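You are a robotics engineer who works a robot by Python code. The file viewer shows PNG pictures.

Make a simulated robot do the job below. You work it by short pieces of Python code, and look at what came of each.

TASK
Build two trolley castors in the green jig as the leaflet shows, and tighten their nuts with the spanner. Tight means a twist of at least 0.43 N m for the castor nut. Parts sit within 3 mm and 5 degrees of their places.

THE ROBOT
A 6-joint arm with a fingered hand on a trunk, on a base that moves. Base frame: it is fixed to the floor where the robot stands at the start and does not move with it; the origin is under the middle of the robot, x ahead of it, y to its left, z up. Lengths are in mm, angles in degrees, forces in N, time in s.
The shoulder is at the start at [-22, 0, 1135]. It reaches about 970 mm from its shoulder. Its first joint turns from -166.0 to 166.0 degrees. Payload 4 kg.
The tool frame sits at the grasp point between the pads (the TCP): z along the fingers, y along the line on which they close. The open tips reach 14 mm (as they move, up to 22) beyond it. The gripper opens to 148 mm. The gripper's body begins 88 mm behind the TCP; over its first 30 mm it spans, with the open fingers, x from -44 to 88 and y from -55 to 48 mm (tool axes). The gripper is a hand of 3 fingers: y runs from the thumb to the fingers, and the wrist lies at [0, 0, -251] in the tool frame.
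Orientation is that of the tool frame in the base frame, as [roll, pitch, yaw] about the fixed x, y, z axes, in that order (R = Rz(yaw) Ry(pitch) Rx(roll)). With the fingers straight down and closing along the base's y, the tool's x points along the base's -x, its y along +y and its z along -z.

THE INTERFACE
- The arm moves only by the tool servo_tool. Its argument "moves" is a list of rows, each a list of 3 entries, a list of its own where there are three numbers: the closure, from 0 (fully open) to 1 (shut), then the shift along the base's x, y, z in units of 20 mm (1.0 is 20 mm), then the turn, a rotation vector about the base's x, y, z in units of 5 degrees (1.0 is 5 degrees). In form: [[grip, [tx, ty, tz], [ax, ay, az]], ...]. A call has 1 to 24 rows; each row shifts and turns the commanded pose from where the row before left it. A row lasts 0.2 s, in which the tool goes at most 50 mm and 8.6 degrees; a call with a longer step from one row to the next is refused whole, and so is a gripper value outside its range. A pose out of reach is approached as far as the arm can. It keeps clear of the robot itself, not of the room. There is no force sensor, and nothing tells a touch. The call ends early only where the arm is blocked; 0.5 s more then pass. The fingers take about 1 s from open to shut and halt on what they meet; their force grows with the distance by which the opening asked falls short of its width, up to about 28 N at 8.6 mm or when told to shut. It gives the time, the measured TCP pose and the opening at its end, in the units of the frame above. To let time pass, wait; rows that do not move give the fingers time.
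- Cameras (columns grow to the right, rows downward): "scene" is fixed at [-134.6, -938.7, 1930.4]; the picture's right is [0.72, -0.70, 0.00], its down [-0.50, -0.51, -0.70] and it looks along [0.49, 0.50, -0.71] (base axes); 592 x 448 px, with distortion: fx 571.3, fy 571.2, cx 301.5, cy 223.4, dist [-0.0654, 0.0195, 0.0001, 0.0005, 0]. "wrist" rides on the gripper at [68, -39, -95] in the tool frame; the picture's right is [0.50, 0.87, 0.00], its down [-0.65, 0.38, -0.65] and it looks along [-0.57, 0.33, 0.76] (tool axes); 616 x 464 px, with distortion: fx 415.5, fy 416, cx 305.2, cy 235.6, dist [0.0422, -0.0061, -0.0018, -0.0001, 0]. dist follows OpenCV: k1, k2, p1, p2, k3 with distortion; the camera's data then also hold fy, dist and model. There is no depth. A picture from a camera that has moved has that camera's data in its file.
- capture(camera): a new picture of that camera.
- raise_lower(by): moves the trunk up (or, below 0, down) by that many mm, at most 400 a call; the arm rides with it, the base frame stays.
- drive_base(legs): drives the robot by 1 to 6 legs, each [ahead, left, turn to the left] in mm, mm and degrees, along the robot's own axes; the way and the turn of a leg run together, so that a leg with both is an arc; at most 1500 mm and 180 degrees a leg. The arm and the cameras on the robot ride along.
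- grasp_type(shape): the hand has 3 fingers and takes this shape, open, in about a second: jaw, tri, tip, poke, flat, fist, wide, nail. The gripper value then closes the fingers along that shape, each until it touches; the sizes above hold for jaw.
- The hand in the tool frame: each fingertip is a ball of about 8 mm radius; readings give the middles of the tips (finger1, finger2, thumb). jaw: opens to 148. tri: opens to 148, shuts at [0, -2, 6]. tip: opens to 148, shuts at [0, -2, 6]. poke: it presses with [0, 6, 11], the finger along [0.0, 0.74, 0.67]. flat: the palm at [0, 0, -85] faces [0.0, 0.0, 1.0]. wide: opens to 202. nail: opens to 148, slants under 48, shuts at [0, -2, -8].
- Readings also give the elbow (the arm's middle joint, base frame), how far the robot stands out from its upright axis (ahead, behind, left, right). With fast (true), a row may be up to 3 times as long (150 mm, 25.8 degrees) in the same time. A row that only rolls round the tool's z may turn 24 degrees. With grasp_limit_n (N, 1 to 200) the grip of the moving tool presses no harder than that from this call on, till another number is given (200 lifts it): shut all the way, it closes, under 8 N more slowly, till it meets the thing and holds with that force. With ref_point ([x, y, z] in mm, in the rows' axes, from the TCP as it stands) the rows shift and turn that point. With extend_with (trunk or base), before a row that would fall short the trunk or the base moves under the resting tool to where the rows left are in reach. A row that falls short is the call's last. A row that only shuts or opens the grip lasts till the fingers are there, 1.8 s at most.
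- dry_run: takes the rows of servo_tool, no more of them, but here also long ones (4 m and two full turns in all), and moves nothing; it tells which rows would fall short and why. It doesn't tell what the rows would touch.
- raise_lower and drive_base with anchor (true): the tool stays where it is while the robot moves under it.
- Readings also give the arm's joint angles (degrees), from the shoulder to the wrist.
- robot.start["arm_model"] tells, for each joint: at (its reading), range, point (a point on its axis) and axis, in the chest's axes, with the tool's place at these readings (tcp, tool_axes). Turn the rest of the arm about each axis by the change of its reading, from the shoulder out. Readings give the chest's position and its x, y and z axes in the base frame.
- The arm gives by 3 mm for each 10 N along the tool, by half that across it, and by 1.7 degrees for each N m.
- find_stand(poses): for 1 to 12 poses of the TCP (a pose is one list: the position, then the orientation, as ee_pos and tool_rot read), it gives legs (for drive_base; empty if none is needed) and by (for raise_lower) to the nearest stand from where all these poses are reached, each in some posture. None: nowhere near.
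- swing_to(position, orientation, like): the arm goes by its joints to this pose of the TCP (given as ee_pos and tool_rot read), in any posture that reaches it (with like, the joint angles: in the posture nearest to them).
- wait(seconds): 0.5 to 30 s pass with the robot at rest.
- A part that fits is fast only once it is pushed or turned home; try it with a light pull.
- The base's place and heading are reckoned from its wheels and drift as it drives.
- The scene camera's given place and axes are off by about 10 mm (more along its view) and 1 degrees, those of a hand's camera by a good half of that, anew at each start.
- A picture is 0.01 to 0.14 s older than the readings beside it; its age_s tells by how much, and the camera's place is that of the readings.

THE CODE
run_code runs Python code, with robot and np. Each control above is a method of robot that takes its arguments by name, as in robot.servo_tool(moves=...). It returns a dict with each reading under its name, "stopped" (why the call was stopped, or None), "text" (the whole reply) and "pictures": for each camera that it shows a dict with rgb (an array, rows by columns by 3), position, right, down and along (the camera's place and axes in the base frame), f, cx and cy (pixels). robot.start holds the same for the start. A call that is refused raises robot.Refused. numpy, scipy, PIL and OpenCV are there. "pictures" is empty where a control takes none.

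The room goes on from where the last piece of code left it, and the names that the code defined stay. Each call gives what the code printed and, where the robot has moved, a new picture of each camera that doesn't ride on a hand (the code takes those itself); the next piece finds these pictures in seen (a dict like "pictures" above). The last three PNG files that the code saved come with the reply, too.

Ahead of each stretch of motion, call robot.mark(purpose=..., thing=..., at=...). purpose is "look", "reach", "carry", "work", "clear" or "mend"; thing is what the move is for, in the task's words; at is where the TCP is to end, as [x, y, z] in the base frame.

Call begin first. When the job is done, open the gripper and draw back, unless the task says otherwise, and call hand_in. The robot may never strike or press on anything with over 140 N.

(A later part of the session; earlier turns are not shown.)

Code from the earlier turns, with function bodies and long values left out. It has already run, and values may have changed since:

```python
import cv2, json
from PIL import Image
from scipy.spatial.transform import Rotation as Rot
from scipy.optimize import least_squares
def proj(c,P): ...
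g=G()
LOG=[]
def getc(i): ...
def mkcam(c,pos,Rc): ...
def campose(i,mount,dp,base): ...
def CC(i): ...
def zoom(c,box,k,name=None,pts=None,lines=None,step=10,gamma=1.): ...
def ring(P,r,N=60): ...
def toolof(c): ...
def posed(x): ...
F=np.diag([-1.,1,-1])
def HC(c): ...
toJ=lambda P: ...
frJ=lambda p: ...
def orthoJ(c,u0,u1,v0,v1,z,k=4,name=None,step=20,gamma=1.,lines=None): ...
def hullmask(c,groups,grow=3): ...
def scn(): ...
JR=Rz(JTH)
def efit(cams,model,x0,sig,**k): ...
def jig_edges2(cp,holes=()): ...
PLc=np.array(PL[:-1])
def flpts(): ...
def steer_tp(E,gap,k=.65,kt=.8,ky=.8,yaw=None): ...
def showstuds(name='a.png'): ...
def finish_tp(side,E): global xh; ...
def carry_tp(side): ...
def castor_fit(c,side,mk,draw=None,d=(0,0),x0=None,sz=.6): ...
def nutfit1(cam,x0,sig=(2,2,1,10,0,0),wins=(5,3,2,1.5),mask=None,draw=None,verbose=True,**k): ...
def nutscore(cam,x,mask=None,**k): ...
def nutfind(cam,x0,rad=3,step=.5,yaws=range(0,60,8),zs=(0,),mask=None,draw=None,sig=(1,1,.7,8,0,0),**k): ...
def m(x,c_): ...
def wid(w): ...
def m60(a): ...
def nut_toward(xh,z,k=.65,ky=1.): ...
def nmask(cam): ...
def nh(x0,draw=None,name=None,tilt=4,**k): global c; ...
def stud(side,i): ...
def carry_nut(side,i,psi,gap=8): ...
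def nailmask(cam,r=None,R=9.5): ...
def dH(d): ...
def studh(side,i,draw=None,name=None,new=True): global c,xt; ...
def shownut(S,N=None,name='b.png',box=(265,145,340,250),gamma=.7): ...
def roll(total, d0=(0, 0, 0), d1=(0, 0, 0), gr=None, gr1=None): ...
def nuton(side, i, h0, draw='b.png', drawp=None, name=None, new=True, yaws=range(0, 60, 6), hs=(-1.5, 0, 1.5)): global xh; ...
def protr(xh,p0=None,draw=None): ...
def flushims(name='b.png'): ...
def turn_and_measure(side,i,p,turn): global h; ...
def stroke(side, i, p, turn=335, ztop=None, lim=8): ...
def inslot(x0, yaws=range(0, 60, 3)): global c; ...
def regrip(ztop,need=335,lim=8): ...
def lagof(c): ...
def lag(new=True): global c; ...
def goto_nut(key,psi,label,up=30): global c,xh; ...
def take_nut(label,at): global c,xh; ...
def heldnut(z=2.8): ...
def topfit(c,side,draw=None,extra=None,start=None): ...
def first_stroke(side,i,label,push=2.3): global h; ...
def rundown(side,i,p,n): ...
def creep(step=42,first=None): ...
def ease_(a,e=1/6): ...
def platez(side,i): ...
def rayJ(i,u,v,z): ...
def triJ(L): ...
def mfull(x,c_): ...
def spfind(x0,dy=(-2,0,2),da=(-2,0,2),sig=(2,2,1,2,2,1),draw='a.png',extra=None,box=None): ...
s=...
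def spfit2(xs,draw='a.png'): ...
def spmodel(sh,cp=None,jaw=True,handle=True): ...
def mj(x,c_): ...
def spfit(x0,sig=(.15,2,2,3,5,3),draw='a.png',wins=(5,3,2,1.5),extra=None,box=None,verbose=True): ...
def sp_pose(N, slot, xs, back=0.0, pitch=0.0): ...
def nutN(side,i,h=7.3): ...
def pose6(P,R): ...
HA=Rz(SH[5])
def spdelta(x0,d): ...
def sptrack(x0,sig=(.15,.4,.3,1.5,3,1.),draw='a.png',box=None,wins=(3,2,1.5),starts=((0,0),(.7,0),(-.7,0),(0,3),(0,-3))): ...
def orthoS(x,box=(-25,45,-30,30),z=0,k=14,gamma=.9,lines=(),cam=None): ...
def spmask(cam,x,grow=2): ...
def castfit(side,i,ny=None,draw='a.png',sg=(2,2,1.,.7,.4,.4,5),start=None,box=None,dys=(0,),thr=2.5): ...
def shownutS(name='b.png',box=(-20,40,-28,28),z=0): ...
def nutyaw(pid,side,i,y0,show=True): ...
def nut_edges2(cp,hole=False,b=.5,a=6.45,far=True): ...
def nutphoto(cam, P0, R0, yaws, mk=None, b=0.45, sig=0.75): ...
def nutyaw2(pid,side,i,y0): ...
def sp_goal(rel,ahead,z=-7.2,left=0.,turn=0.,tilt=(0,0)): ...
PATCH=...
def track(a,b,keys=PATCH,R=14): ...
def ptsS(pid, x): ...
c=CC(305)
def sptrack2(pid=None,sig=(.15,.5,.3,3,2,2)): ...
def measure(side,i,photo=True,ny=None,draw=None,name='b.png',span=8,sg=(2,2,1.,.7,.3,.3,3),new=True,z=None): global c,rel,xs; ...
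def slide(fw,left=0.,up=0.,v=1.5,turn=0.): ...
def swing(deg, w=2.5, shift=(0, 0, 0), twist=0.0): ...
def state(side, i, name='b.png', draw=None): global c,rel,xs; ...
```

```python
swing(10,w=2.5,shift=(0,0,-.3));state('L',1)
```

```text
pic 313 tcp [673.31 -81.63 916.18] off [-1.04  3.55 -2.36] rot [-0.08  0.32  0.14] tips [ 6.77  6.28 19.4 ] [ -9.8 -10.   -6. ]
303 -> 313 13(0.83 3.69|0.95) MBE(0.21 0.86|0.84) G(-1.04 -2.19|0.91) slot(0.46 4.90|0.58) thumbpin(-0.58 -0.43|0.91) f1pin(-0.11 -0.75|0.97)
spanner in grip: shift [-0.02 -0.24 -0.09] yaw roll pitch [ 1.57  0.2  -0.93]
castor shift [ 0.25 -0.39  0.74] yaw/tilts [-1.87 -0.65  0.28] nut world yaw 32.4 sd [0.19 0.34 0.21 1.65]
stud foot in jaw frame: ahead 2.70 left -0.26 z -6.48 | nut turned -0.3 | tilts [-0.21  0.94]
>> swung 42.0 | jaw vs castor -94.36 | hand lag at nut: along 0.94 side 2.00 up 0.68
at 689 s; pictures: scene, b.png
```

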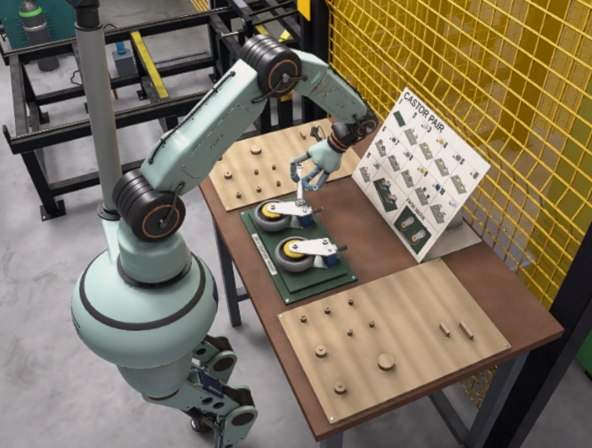

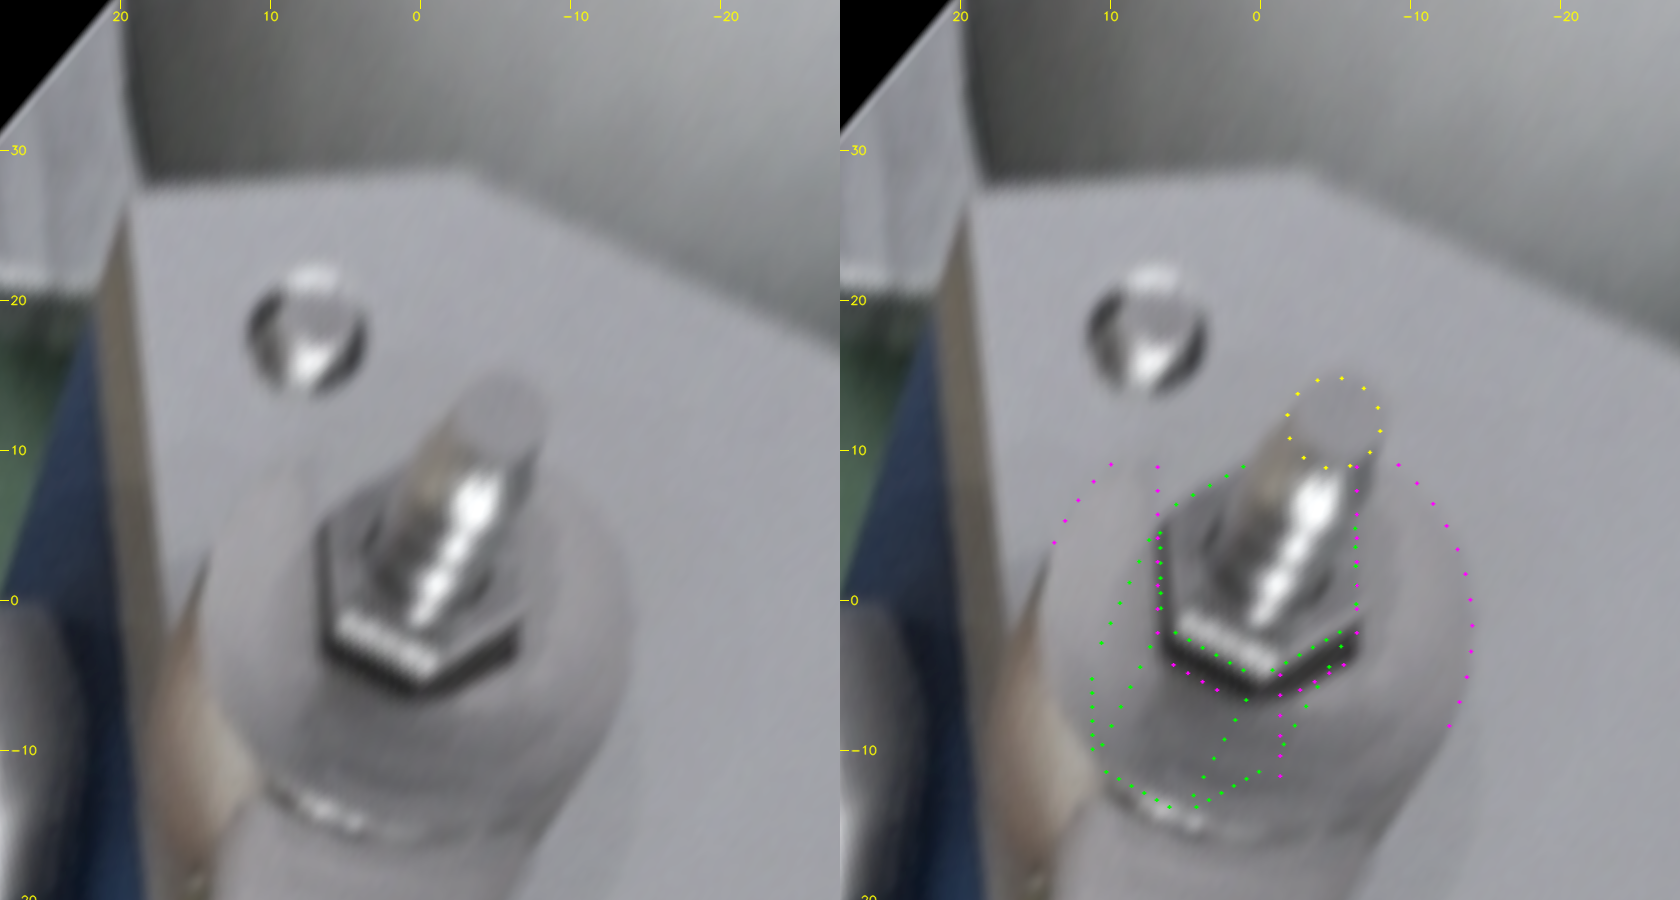

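```python
swing(10,w=2.5,shift=(0,0,.3));state('L',1,draw='a.png');print(np.array(g.last['ee_pos'])-g.P,g.last['joint angles'])
```

```text
pic 314 tcp [681.97 -94.07 916.76] off [-1.45  2.84 -2.08] rot [-0.03  0.31  0.11] tips [ 6.77  6.24 19.4 ] [-9.8 -8.6 -6. ]
303 -> 314 13(1.99 1.64|0.95) MBE(4.91 4.03|0.51) G(-1.53 -1.83|0.80) slot(2.39 1.96|0.55) thumbpin(-0.59 -0.48|0.91) f1pin(-0.12 -0.63|0.96)
spanner in grip: shift [-0.04 -0.28 -0.09] yaw roll pitch [1.25 0.19 0.  ]
castor shift [-0.34 -0.58  0.23] yaw/tilts [-2.16 -0.54  0.12] nut world yaw 21.9 sd [0.25 0.31 0.22 1.76]
stud foot in jaw frame: ahead 2.09 left -0.11 z -6.12 | nut turned -0.4 | tilts [-0.24  0.15]
>> swung 52.0 | jaw vs castor -104.42 | hand lag at nut: along 0.23 side 1.46 up -0.38
[-2.12  1.51 -1.44] [-9.2, 42.1, 0.0, 89.4, 20.5, 73.3, 35.6]
at 690 s; pictures: scene, a.png, b.png
```

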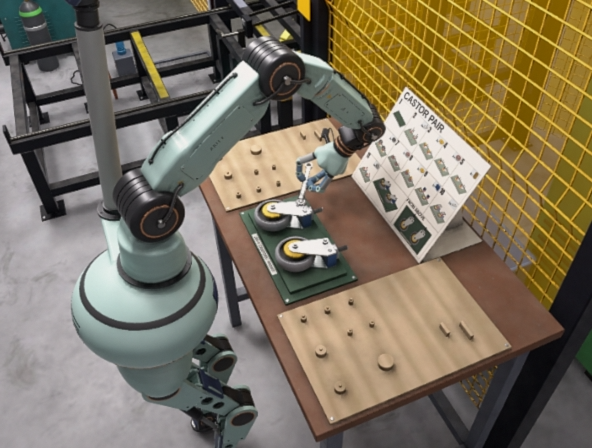

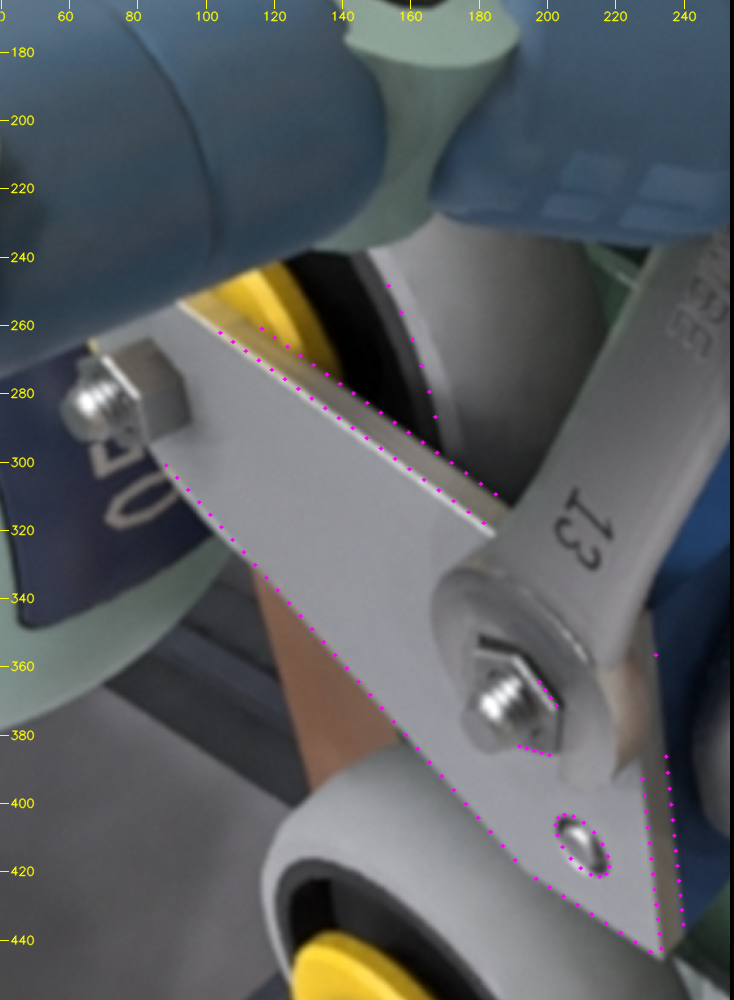

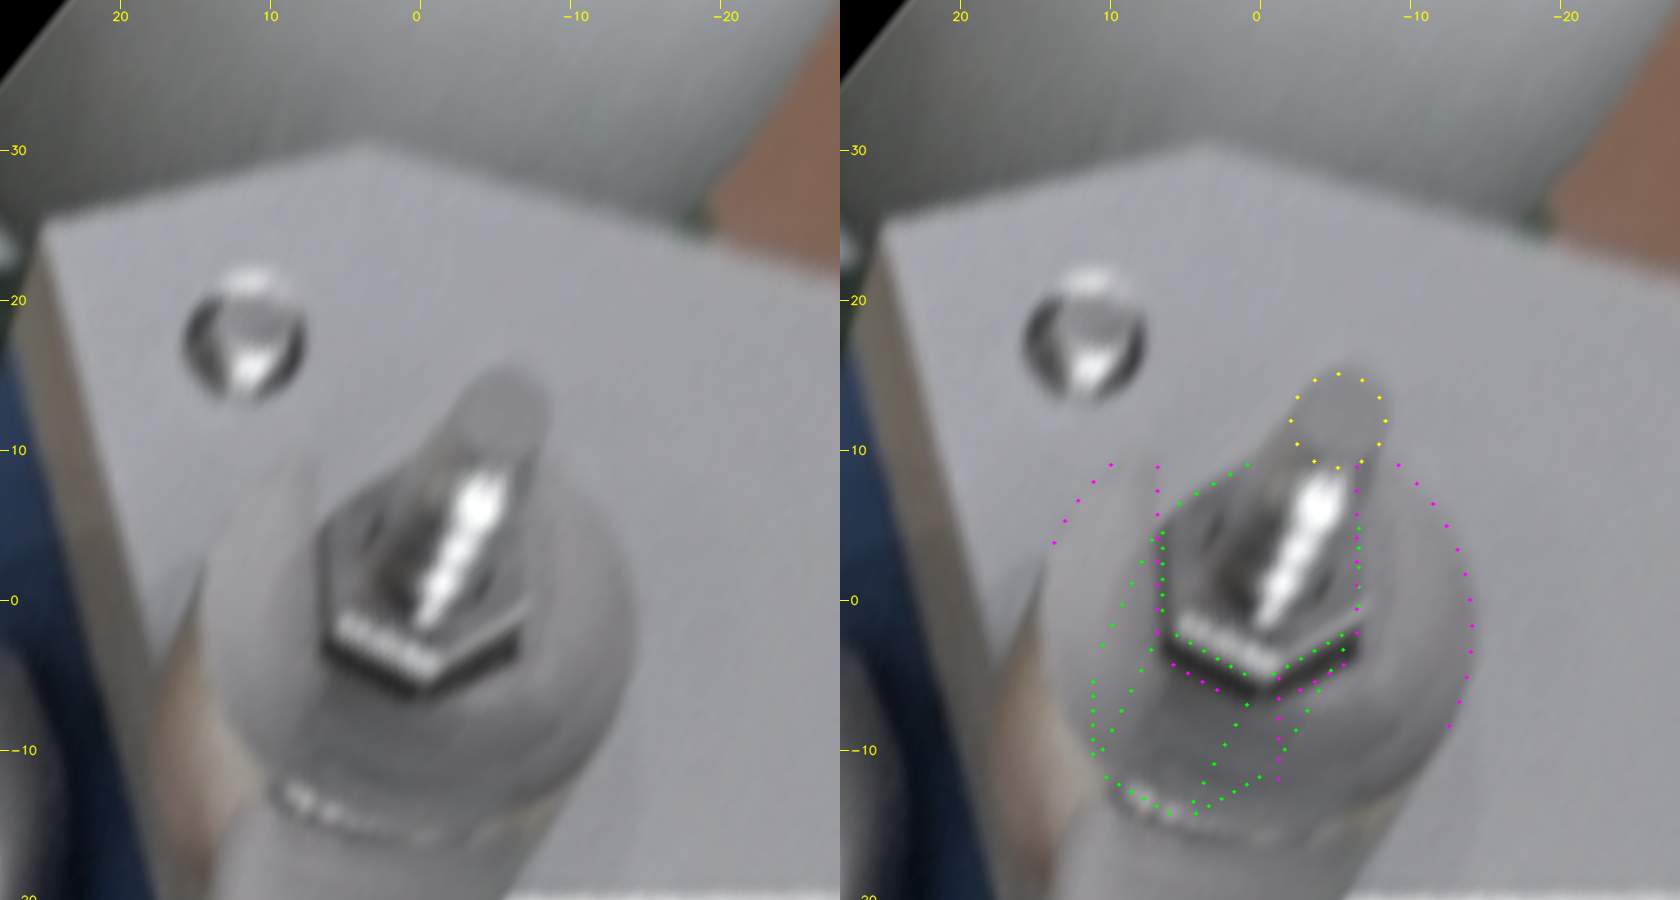

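```python
swing(10,w=2.5);state('L',1,draw='a.png');print(np.array(g.last['ee_pos'])-g.P,g.last['joint angles'])
```

```text
pic 315 tcp [ 691.86 -108.92  918.67] off [ 1.54  1.13 -0.17] rot [-0.06  0.17  0.25] tips [ 6.77  6.24 19.4 ] [-9.8 -8.6 -6. ]
303 -> 315 13(2.58 1.43|0.83) MBE(8.99 8.72|0.30) G(-1.24 -1.19|0.84) slot(-10.10 -8.97|0.56) thumbpin(-0.38 -0.27|0.88) f1pin(-0.36 -0.46|0.96)
spanner in grip: shift [-0.03 -0.13 -0.07] yaw roll pitch [1.14 0.11 0.27]
castor shift [ 3.36 -1.35  1.79] yaw/tilts [-1.98 -0.45  0.12] nut world yaw 12.9 sd [0.22 0.23 0.18 1.72]
stud foot in jaw frame: ahead 1.83 left 0.17 z -5.94 | nut turned 0.6 | tilts [-0.34 -0.07]
>> swung 62.0 | jaw vs castor -114.56 | hand lag at nut: along -0.08 side 1.65 up -0.60
[-1.32  2.85 -0.04] [-6.1, 41.2, 0.0, 91.0, 24.7, 70.7, 39.3]
at 692 s; pictures: scene, a.png, b.png
```

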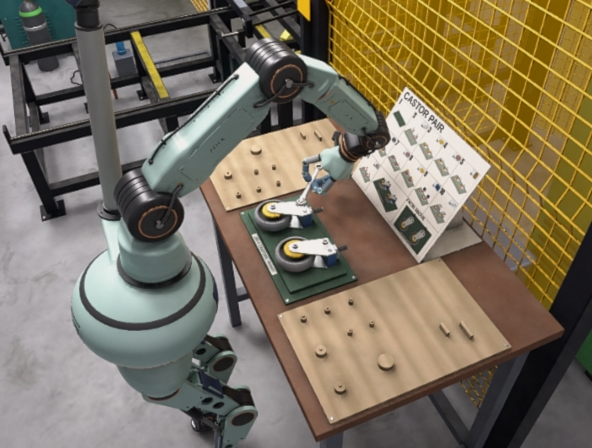

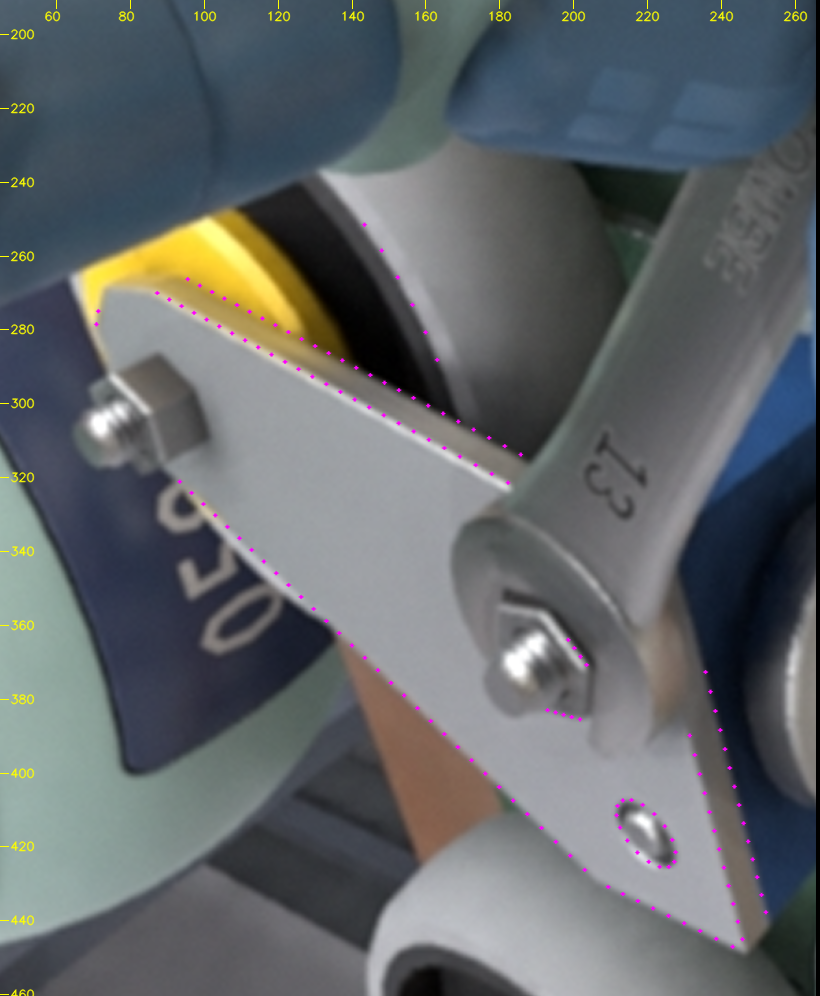

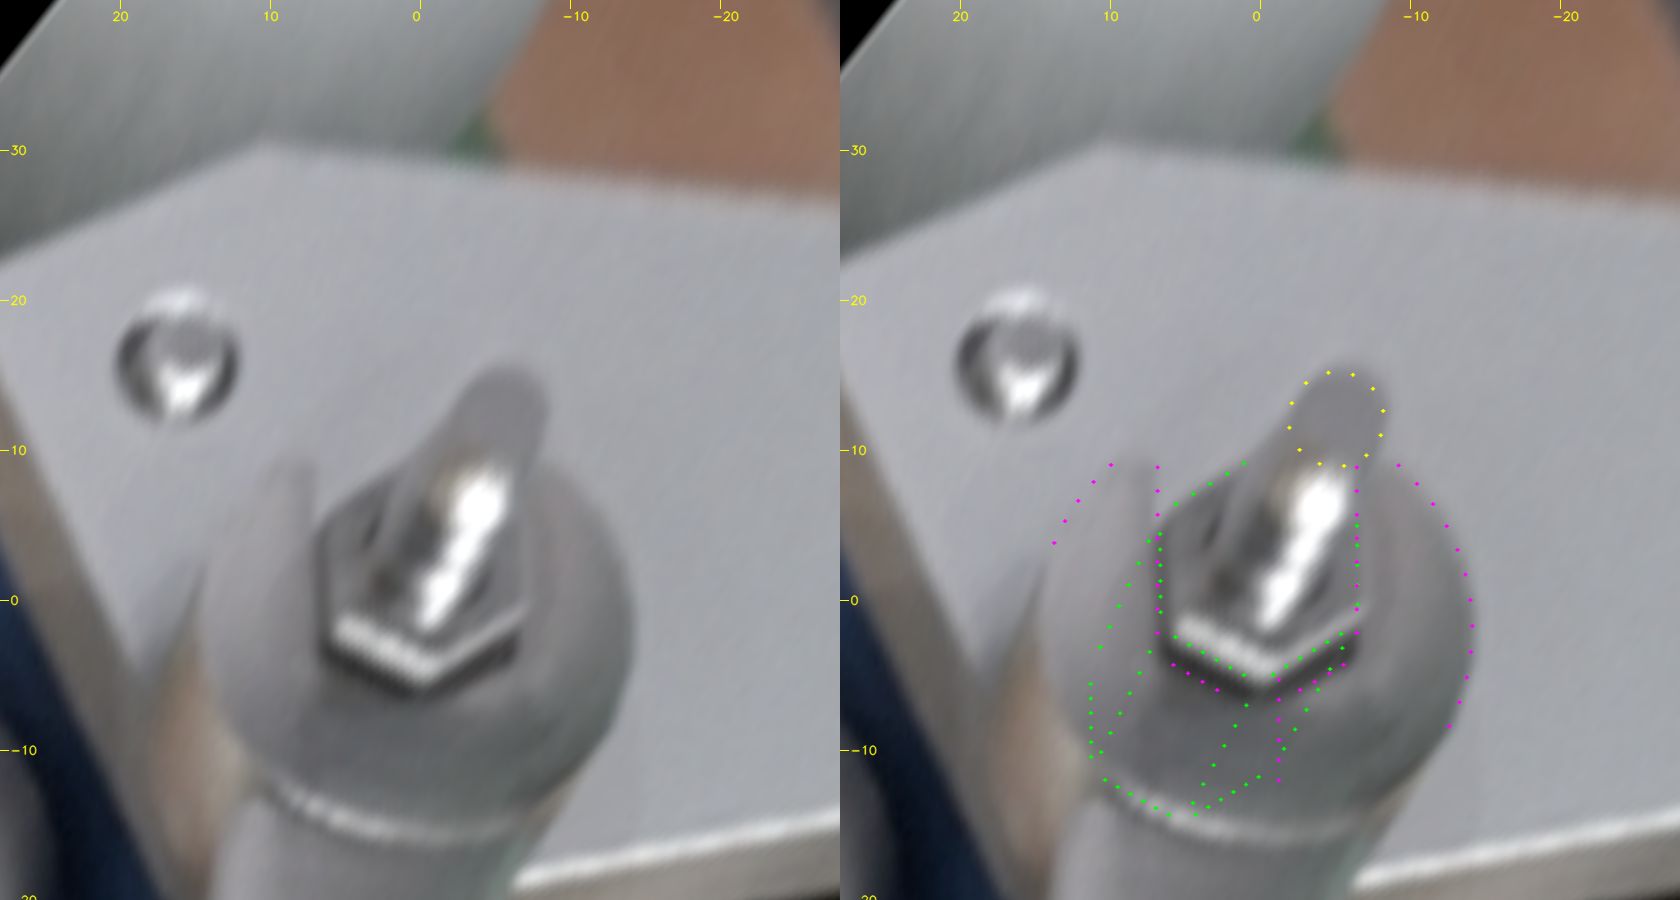

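```python
def sptrack2(pid=None,sig=(.15,.5,.3,3,1,2)):
    r,x0,Q=g.ref;pid=c['id'] if pid is None else pid;t=track(r,pid);cam=HC(CC(pid));K=[k for k in Q if t[k][2]>.68 and k!='slot']
    def f(d):
        P,R=spdelta(x0,d);return np.r_[np.concatenate([(proj(cam,(P+R@Q[k])[None])[0]-PATCH[k][:2]-t[k][:2])/.12 for k in K]+[[]]),d/np.array(sig)]
    d=least_squares(f,np.zeros(6),loss='soft_l1').x;g.dsp=d;print('spanner in grip: shift',d[:3],'yaw roll pitch',d[3:],K);return pose6(*spdelta(x0,d))
swing(12,w=3);state('L',1,'a.png');print(np.array(g.last['ee_pos'])-g.P)
if g.hist[-1][4]<2.8:
    swing(12,w=3);state('L',1);print(np.array(g.last['ee_pos'])-g.P,g.last['joint angles'])
```

```text
pic 316 tcp [ 695.4  -122.95  917.48] off [-0.03  4.13 -1.36] rot [0.11 0.1  0.16] tips [ 6.77  6.24 19.4 ] [-9.8 -8.6 -6. ]
303 -> 316 13(3.23 3.51|0.46) MBE(5.10 4.13|0.35) G(-2.31 -2.99|0.79) slot(-9.28 -7.20|0.59) thumbpin(-1.20 -0.80|0.82) f1pin(-0.49 -1.19|0.96)
spanner in grip: shift [-0.03 -0.29 -0.05] yaw roll pitch [ 2.76  0.05 -0.77] ['G']
castor shift [ 1.52 -0.36  1.23] yaw/tilts [-3.27 -0.1   0.35] nut world yaw 0.6 sd [0.31 0.22 0.23 1.7 ]
stud foot in jaw frame: ahead 1.41 left -0.48 z -6.75 | nut turned -1.2 | tilts [-0.21  0.95]
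>> swung 74.0 | jaw vs castor -123.76 | hand lag at nut: along -0.26 side 3.16 up 0.19
[-0.93  2.78 -0.74]
at 693 s; pictures: scene, a.png
```

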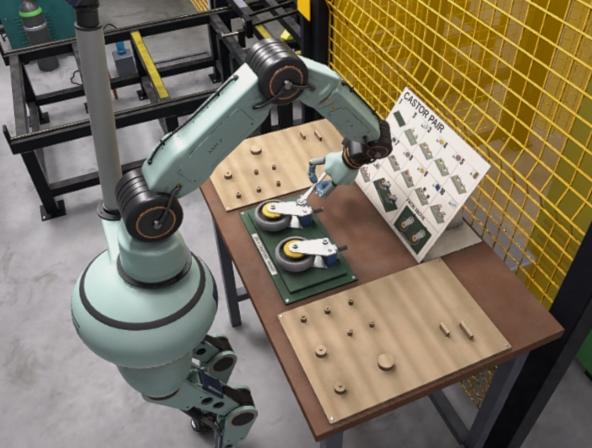

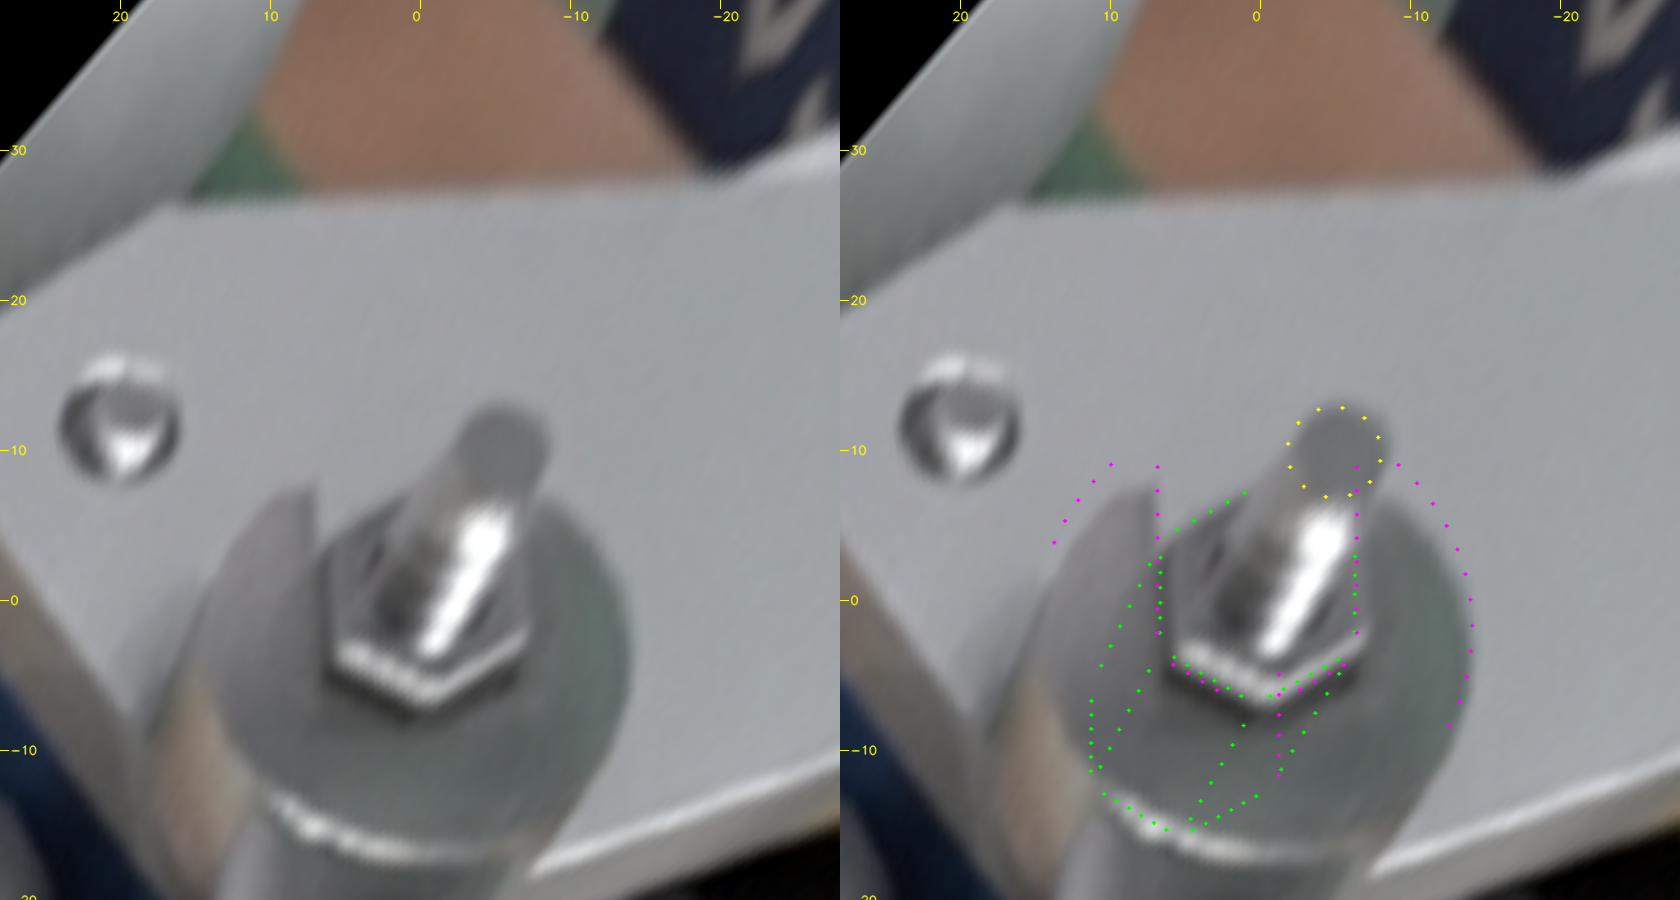

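```python
xs=sptrack(pose6(*spdelta(g.ref[1],[0,-.3,0,2.2,0,-.2])),draw=None)
rel=castfit('L',1,.6,sg=(3,3,2.,2,1.5,1.5,2),draw='a.png')
Image.fromarray(cv2.resize(c['rgb'],None,fx=2.2,fy=2.2,interpolation=cv2.INTER_CUBIC)).save('b.png')
s2=scn();Image.fromarray(np.hstack([zoom(s,(240,185,345,265),8),zoom(s2,(240,185,345,265),8)])).save('c.png')
```

```text
spanner vs first hold: shift [ 0.19 -0.64  0.01] yaw roll pitch [2.53 1.4  0.39] score 522
castor shift [ 1.54 -0.38  1.24] yaw/tilts [-3.42 -0.05  0.48] nut world yaw 59.4 sd [0.27 0.2  0.19 1.67]
stud foot in jaw frame: ahead 1.61 left 0.61 z -5.56 | nut turned -2.0 | tilts [0.12 0.19]
Traceback (most recent call last):
  File "code333", line 4, in <module>
    s2=scn();Image.fromarray(np.hstack([zoom(s,(240,185,345,265),8),zoom(s2,(240,185,345,265),8)])).save('c.png')
                                        ~~~~^^^^^^^^^^^^^^^^^^^^^^^
  File "code13", line 7, in zoom
    im=cv2.warpAffine(c['rgb'],M,(int((x1-x0)*k),int((y1-y0)*k)),flags=cv2.INTER_CUBIC|cv2.WARP_INVERSE_MAP)
                      ~^^^^^^^
TypeError: 'int' object is not subscriptable
at 693 s; pictures: a.png, b.png
```

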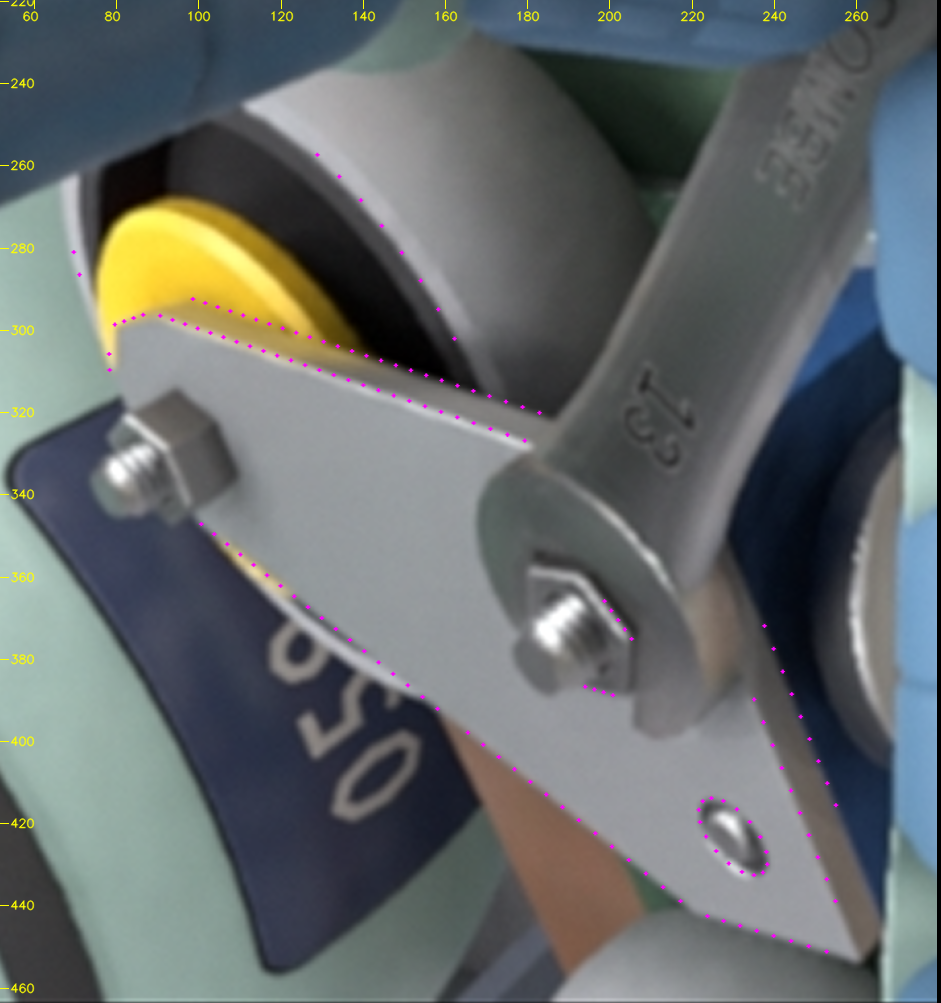

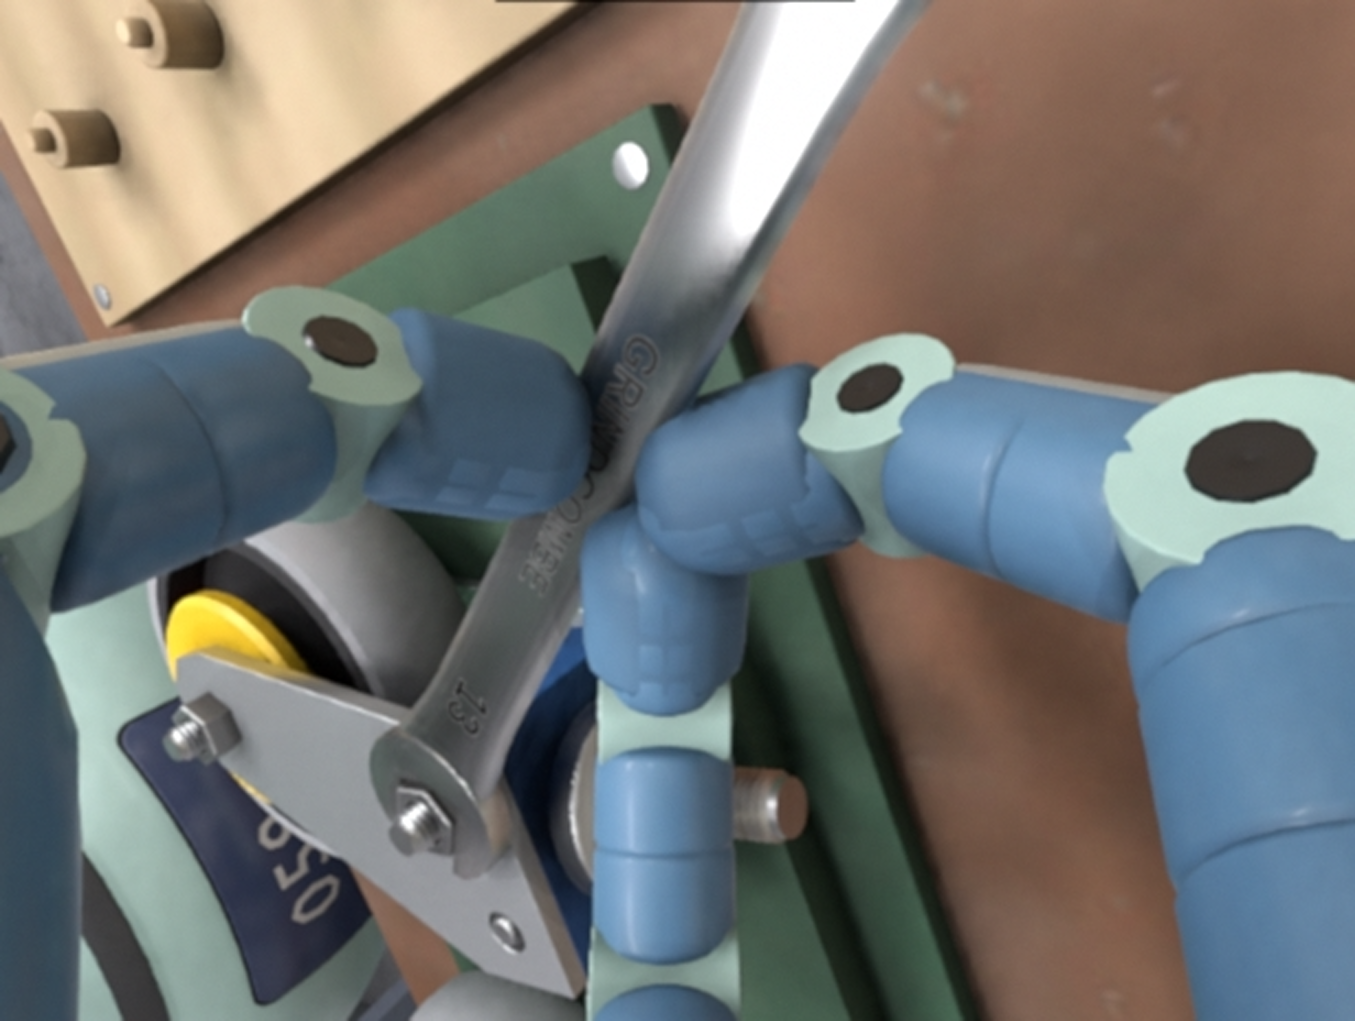

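```python
import types
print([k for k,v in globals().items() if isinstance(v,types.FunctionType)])
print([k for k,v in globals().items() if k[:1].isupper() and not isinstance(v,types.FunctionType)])
print(g.plates,toJ(g.plates['L'][:3]),toJ(g.top['L'][:3]))
a=orthoJ(CC(4),-90,140,-110,250,0,k=3,gamma=.8);b=orthoJ(c,-90,140,-110,250,0,k=3,gamma=.8);Image.fromarray(np.vstack([a,b])).save('a.png')
```

```text
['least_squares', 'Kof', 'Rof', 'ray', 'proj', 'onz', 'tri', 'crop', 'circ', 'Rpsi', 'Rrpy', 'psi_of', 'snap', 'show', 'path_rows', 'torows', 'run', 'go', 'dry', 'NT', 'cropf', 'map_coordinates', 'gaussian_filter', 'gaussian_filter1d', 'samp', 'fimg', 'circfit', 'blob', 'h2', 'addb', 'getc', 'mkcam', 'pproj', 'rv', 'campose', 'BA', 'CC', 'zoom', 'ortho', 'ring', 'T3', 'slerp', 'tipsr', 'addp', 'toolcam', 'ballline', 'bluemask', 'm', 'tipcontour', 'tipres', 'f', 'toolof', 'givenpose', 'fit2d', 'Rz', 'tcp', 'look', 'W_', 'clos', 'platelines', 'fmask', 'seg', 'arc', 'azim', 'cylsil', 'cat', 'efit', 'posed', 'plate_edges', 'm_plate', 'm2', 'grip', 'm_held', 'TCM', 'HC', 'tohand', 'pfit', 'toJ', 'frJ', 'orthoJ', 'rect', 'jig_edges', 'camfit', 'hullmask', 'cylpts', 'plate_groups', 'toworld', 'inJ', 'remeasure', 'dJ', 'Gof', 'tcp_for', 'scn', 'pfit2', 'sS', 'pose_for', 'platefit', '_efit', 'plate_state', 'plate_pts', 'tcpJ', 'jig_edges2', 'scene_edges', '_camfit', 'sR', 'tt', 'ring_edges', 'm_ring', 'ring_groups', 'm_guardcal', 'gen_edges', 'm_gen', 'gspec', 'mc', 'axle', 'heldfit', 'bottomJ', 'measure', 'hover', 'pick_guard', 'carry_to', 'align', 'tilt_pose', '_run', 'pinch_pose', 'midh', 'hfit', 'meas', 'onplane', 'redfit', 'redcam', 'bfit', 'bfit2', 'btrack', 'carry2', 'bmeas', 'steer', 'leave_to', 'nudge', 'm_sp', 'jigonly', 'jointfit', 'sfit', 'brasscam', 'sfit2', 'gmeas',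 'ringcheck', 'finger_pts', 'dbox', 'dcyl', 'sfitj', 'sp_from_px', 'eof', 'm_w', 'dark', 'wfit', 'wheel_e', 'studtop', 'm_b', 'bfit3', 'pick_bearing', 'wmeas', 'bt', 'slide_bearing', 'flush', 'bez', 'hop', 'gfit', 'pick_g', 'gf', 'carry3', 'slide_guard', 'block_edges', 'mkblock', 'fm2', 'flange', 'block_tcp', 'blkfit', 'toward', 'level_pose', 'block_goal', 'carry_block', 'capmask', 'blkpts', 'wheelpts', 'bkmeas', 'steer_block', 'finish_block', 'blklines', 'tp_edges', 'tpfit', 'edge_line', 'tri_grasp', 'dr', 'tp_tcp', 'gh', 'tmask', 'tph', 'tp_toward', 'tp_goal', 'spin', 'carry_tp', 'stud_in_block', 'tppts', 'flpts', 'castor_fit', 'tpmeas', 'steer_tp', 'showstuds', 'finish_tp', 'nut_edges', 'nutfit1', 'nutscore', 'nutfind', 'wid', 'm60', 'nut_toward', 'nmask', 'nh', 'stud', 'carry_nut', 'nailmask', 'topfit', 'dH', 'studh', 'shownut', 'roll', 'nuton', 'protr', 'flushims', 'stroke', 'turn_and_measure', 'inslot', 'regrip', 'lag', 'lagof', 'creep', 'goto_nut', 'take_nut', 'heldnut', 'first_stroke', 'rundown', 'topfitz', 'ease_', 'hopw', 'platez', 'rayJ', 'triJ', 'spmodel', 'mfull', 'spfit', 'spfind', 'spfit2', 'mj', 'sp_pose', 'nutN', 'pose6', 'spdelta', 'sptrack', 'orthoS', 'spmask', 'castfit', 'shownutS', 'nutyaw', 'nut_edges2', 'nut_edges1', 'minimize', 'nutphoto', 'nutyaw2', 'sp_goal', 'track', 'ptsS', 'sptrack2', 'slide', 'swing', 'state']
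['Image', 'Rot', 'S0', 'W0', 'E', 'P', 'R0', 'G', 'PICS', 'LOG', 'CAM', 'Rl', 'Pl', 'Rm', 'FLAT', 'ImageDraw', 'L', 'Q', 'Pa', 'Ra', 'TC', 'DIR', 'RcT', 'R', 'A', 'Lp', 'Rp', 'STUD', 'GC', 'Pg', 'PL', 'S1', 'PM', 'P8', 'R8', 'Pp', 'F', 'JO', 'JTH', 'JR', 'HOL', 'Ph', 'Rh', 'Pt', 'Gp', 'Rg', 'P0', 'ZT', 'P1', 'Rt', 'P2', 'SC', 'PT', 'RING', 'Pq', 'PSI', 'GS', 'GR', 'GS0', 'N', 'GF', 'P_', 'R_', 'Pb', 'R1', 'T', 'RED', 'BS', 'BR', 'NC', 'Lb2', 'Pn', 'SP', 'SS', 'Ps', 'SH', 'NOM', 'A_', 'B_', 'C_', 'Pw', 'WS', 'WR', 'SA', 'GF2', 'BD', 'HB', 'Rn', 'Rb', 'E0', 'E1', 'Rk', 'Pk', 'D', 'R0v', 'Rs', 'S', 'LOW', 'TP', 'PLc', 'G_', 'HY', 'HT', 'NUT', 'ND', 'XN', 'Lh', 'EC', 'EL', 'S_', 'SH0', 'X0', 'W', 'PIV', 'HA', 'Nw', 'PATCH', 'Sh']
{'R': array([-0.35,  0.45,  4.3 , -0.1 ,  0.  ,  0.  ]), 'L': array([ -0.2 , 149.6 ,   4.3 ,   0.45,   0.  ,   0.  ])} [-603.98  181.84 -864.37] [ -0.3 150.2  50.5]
at 693 s; pictures: a.png
```

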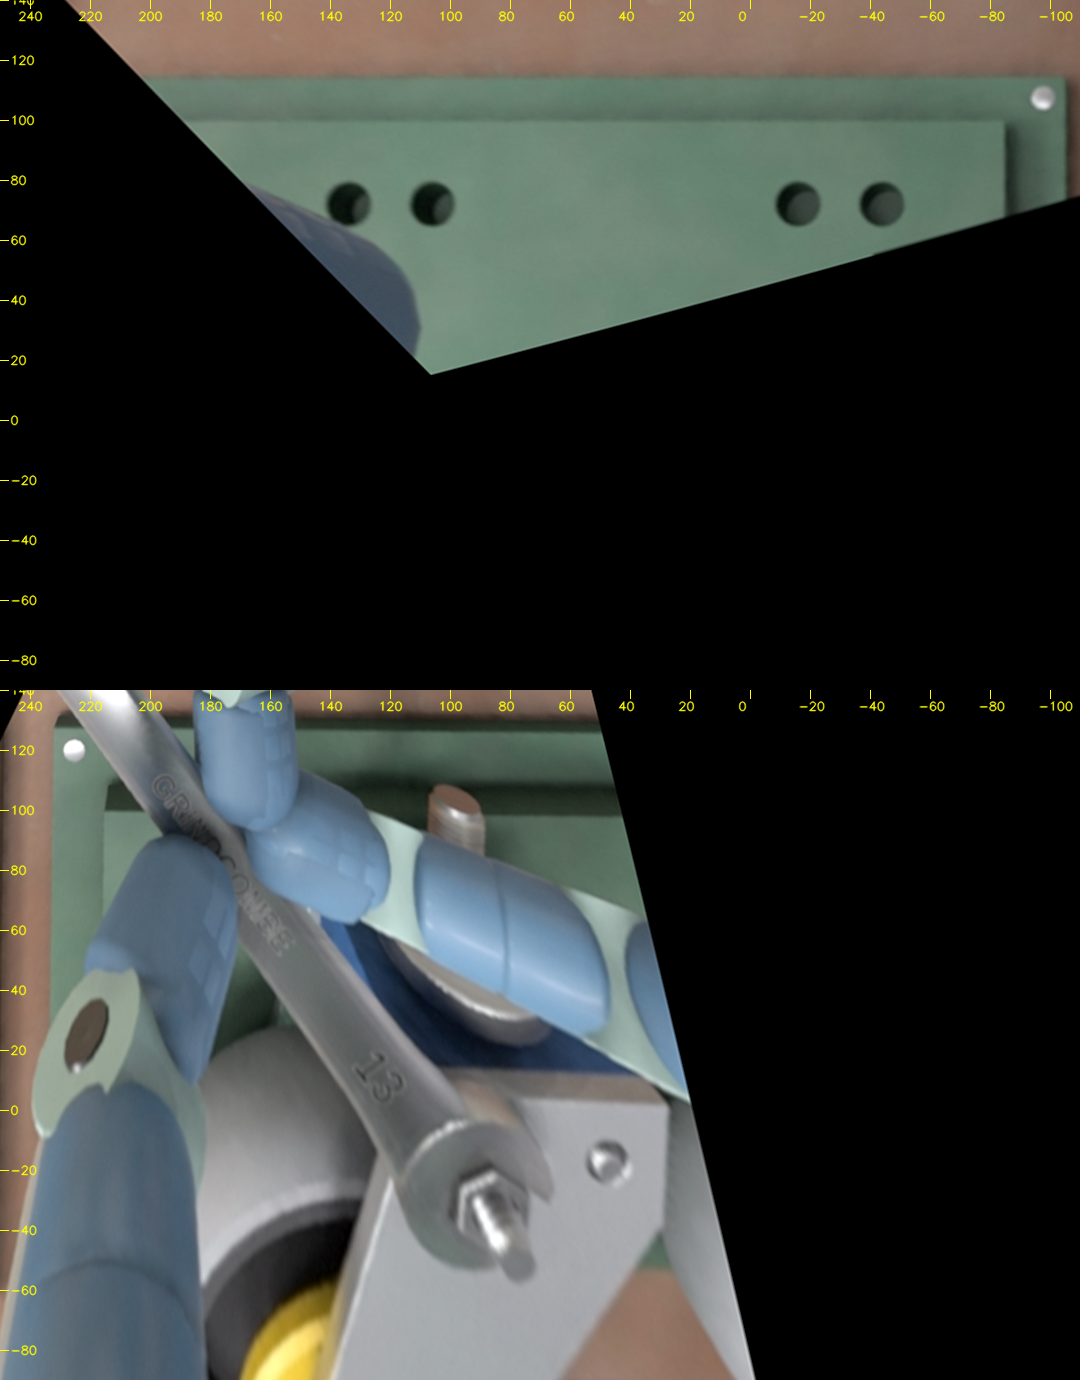

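```python
orthoJ(CC(313),-90,140,0,260,0,k=3.5,gamma=.8,name='a.png');pass
```

```text
at 693 s; pictures: a.png
```

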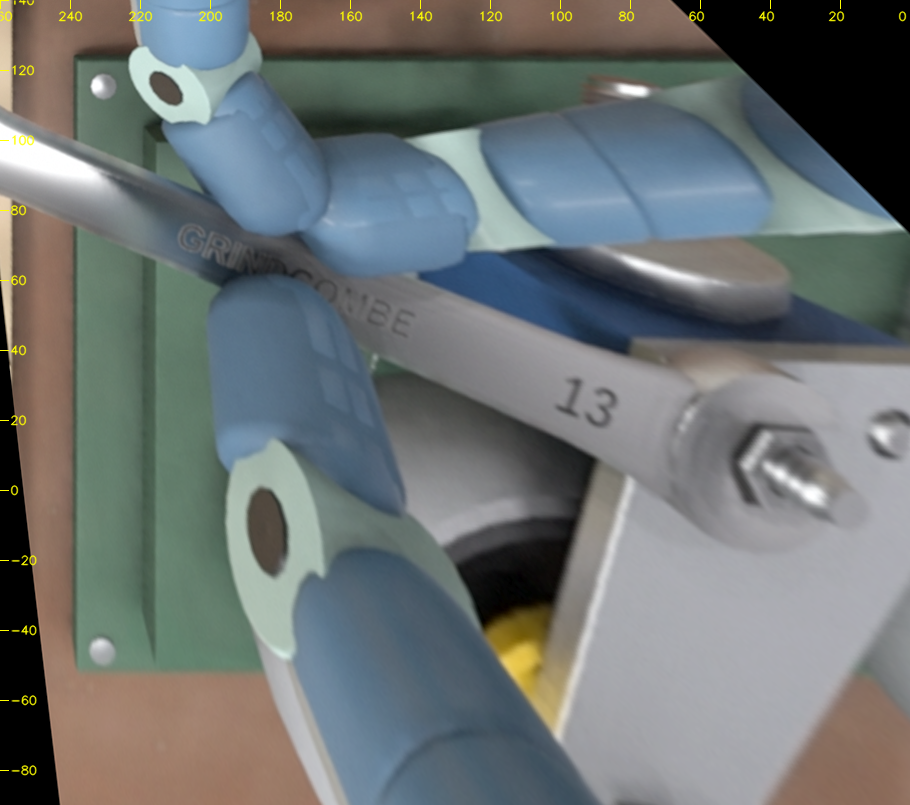

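```python
def castmask(cc):
    G=[]
    for v0 in (0,150):
        G+=[frJ(np.vstack([ring([0,v0,z],51) for z in (8,42)])),frJ(np.vstack([np.c_[PLc+[0,v0],np.full(len(PLc),z)] for z in (0,51)])),frJ(np.vstack([ring([0,v0,62],8),ring([0,v0,45],8)])),frJ(np.array([[u,v0+v,z] for u in (60,96) for v in (-58,-3) for z in (0,62)])),frJ(np.array([[u,v0+v,z] for u in (90,135) for v in (-39,-21) for z in (17,35)]))]
    return hullmask(cc,G,4)
def jigcam(cc,draw=None):
    cam=HC(cc);c0=getc(cc['id']);mk=castmask(cc)|nailmask(cam,np.array([6.7,6.2,19.4]),11)|spmask(cam,xs,5);i=cc['id']
    def m(x,_):
        c2=mkcam(c0,*campose(i,g.mount,x,g.base));P,T,ok=jig_edges2(toJ(c2['position']));P=P.copy();P[~ok]=toJ(c2['position'])+[0,0,500];return c2,frJ(P),T@JR.T
    x=efit([c0],m,np.zeros(6),[1.2]*3+[.25]*3,wins=(6,4,2.5,1.5),masks=[mk],draw=draw,verbose=False);g.dp[i]=x;return CC(i)
def castworld(side):
    S,R,a=g.cast;P,Rt=toolof(c);Rh=Rt@F;return toJ(P+Rh@S),JR.T@Rh@R
xs_now=xs.copy();rows=[]
import io,contextlib
for k,pid in enumerate(range(304,317)):
    Pc,Rc,q=LOG[-13+k];c=jigcam(CC(pid),'a.png' if pid==316 else ('b.png' if pid==309 else None));sd=g.sd.copy()
    with contextlib.redirect_stdout(io.StringIO()):
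        xs=sptrack(pose6(*spdelta(g.ref[1],[0,0,0,[0,0,0,0,.5,.8,0,1,.5,1.5,1.2,1.1,2.2][k],0,0])),draw=None);Rw=toolof(c)[1]@F@posed(xs)[1];sl=np.degrees(np.arctan2(Rw[1,0],Rw[0,0]));castfit('L',1,(sl+30)%60,sg=(3,3,1.5,2,.7,.7,2),draw=None)
    Sj,Rj=castworld('L');P,R=toolof(c);e=P-Pc;hx=Rw@HA
    print(pid,'nut',Sj,'castor rot',np.degrees(Rot.from_matrix(Rj).as_rotvec()),'| hand err along %.2f side %.2f up %.2f'%(e@hx[:,0],e@hx[:,1],e[2]),'rot',np.degrees(Rot.from_matrix(R@Rc.T).as_rotvec()),'sd',sd[:3])
xs=xs_now
```

```text
304 nut [ 71.89 134.79  51.63] castor rot [-0.68 -0.33 -0.13] | hand err along -2.43 side 1.09 up -0.78 rot [-0.11 -0.15 -0.53] sd [0.47 0.35 0.38]
305 nut [ 72.06 134.63  51.33] castor rot [-0.65 -0.16 -0.22] | hand err along -1.59 side 1.14 up -0.79 rot [-0.15 -0.03 -0.34] sd [0.42 0.33 0.35]
306 nut [ 72.19 134.58  51.24] castor rot [-0.82 -0.03 -0.23] | hand err along -1.28 side 1.12 up -0.74 rot [-0.2   0.04 -0.38] sd [0.46 0.35 0.4 ]
307 nut [ 72.15 134.5   51.32] castor rot [-0.72 -0.07 -0.38] | hand err along -1.55 side 0.65 up -1.22 rot [-0.23 -0.05 -0.34] sd [0.46 0.35 0.41]
308 nut [ 72.27 134.37  51.17] castor rot [-0.63  0.   -0.5 ] | hand err along -2.21 side -0.10 up -1.96 rot [-0.21 -0.   -0.36] sd [0.44 0.35 0.4 ]
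309 nut [ 72.1  134.62  51.79] castor rot [-0.53 -0.29 -0.32] | hand err along -1.99 side -1.44 up -1.21 rot [-0.03 -0.23  0.04] sd [0.42 0.45 0.47]
310 nut [ 72.44 134.33  51.59] castor rot [-0.6  -0.   -0.73] | hand err along -1.95 side -0.01 up -0.65 rot [-0.06 -0.11 -0.13] sd [0.35 0.42 0.49]
311 nut [ 72.71 133.76  50.89] castor rot [-0.59  0.29 -1.  ] | hand err along -1.63 side -1.72 up -1.32 rot [0.09 0.24 0.27] sd [0.3  0.48 0.45]
312 nut [ 72.64 133.76  51.21] castor rot [-0.63  0.13 -1.  ] | hand err along -1.89 side -0.66 up -0.54 rot [-0.19 -0.1  -0.02] sd [0.26 0.5  0.41]
313 nut [ 72.67 133.66  50.91] castor rot [-0.65  0.07 -1.48] | hand err along -1.67 side -2.58 up -2.56 rot [-0.17  0.12  0.28] sd [0.2  0.45 0.48]
314 nut [ 73.12 134.05  51.1 ] castor rot [-0.53 -0.09 -1.39] | hand err along -1.41 side -2.52 up -1.64 rot [-0.14  0.13  0.63] sd [0.2  0.46 0.64]
315 nut [ 73.88 134.13  51.65] castor rot [-0.42 -0.16 -1.75] | hand err along -1.68 side -1.76 up -0.50 rot [-0.13 -0.09  0.19] sd [0.27 0.24 0.59]
316 nut [ 74.2  133.62  51.26] castor rot [ 0.03  0.36 -2.6 ] | hand err along -1.48 side -3.72 up -1.63 rot [ 0.13 -0.03  0.67] sd [0.54 0.42 0.61]
at 693 s; pictures: b.png, a.png
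```

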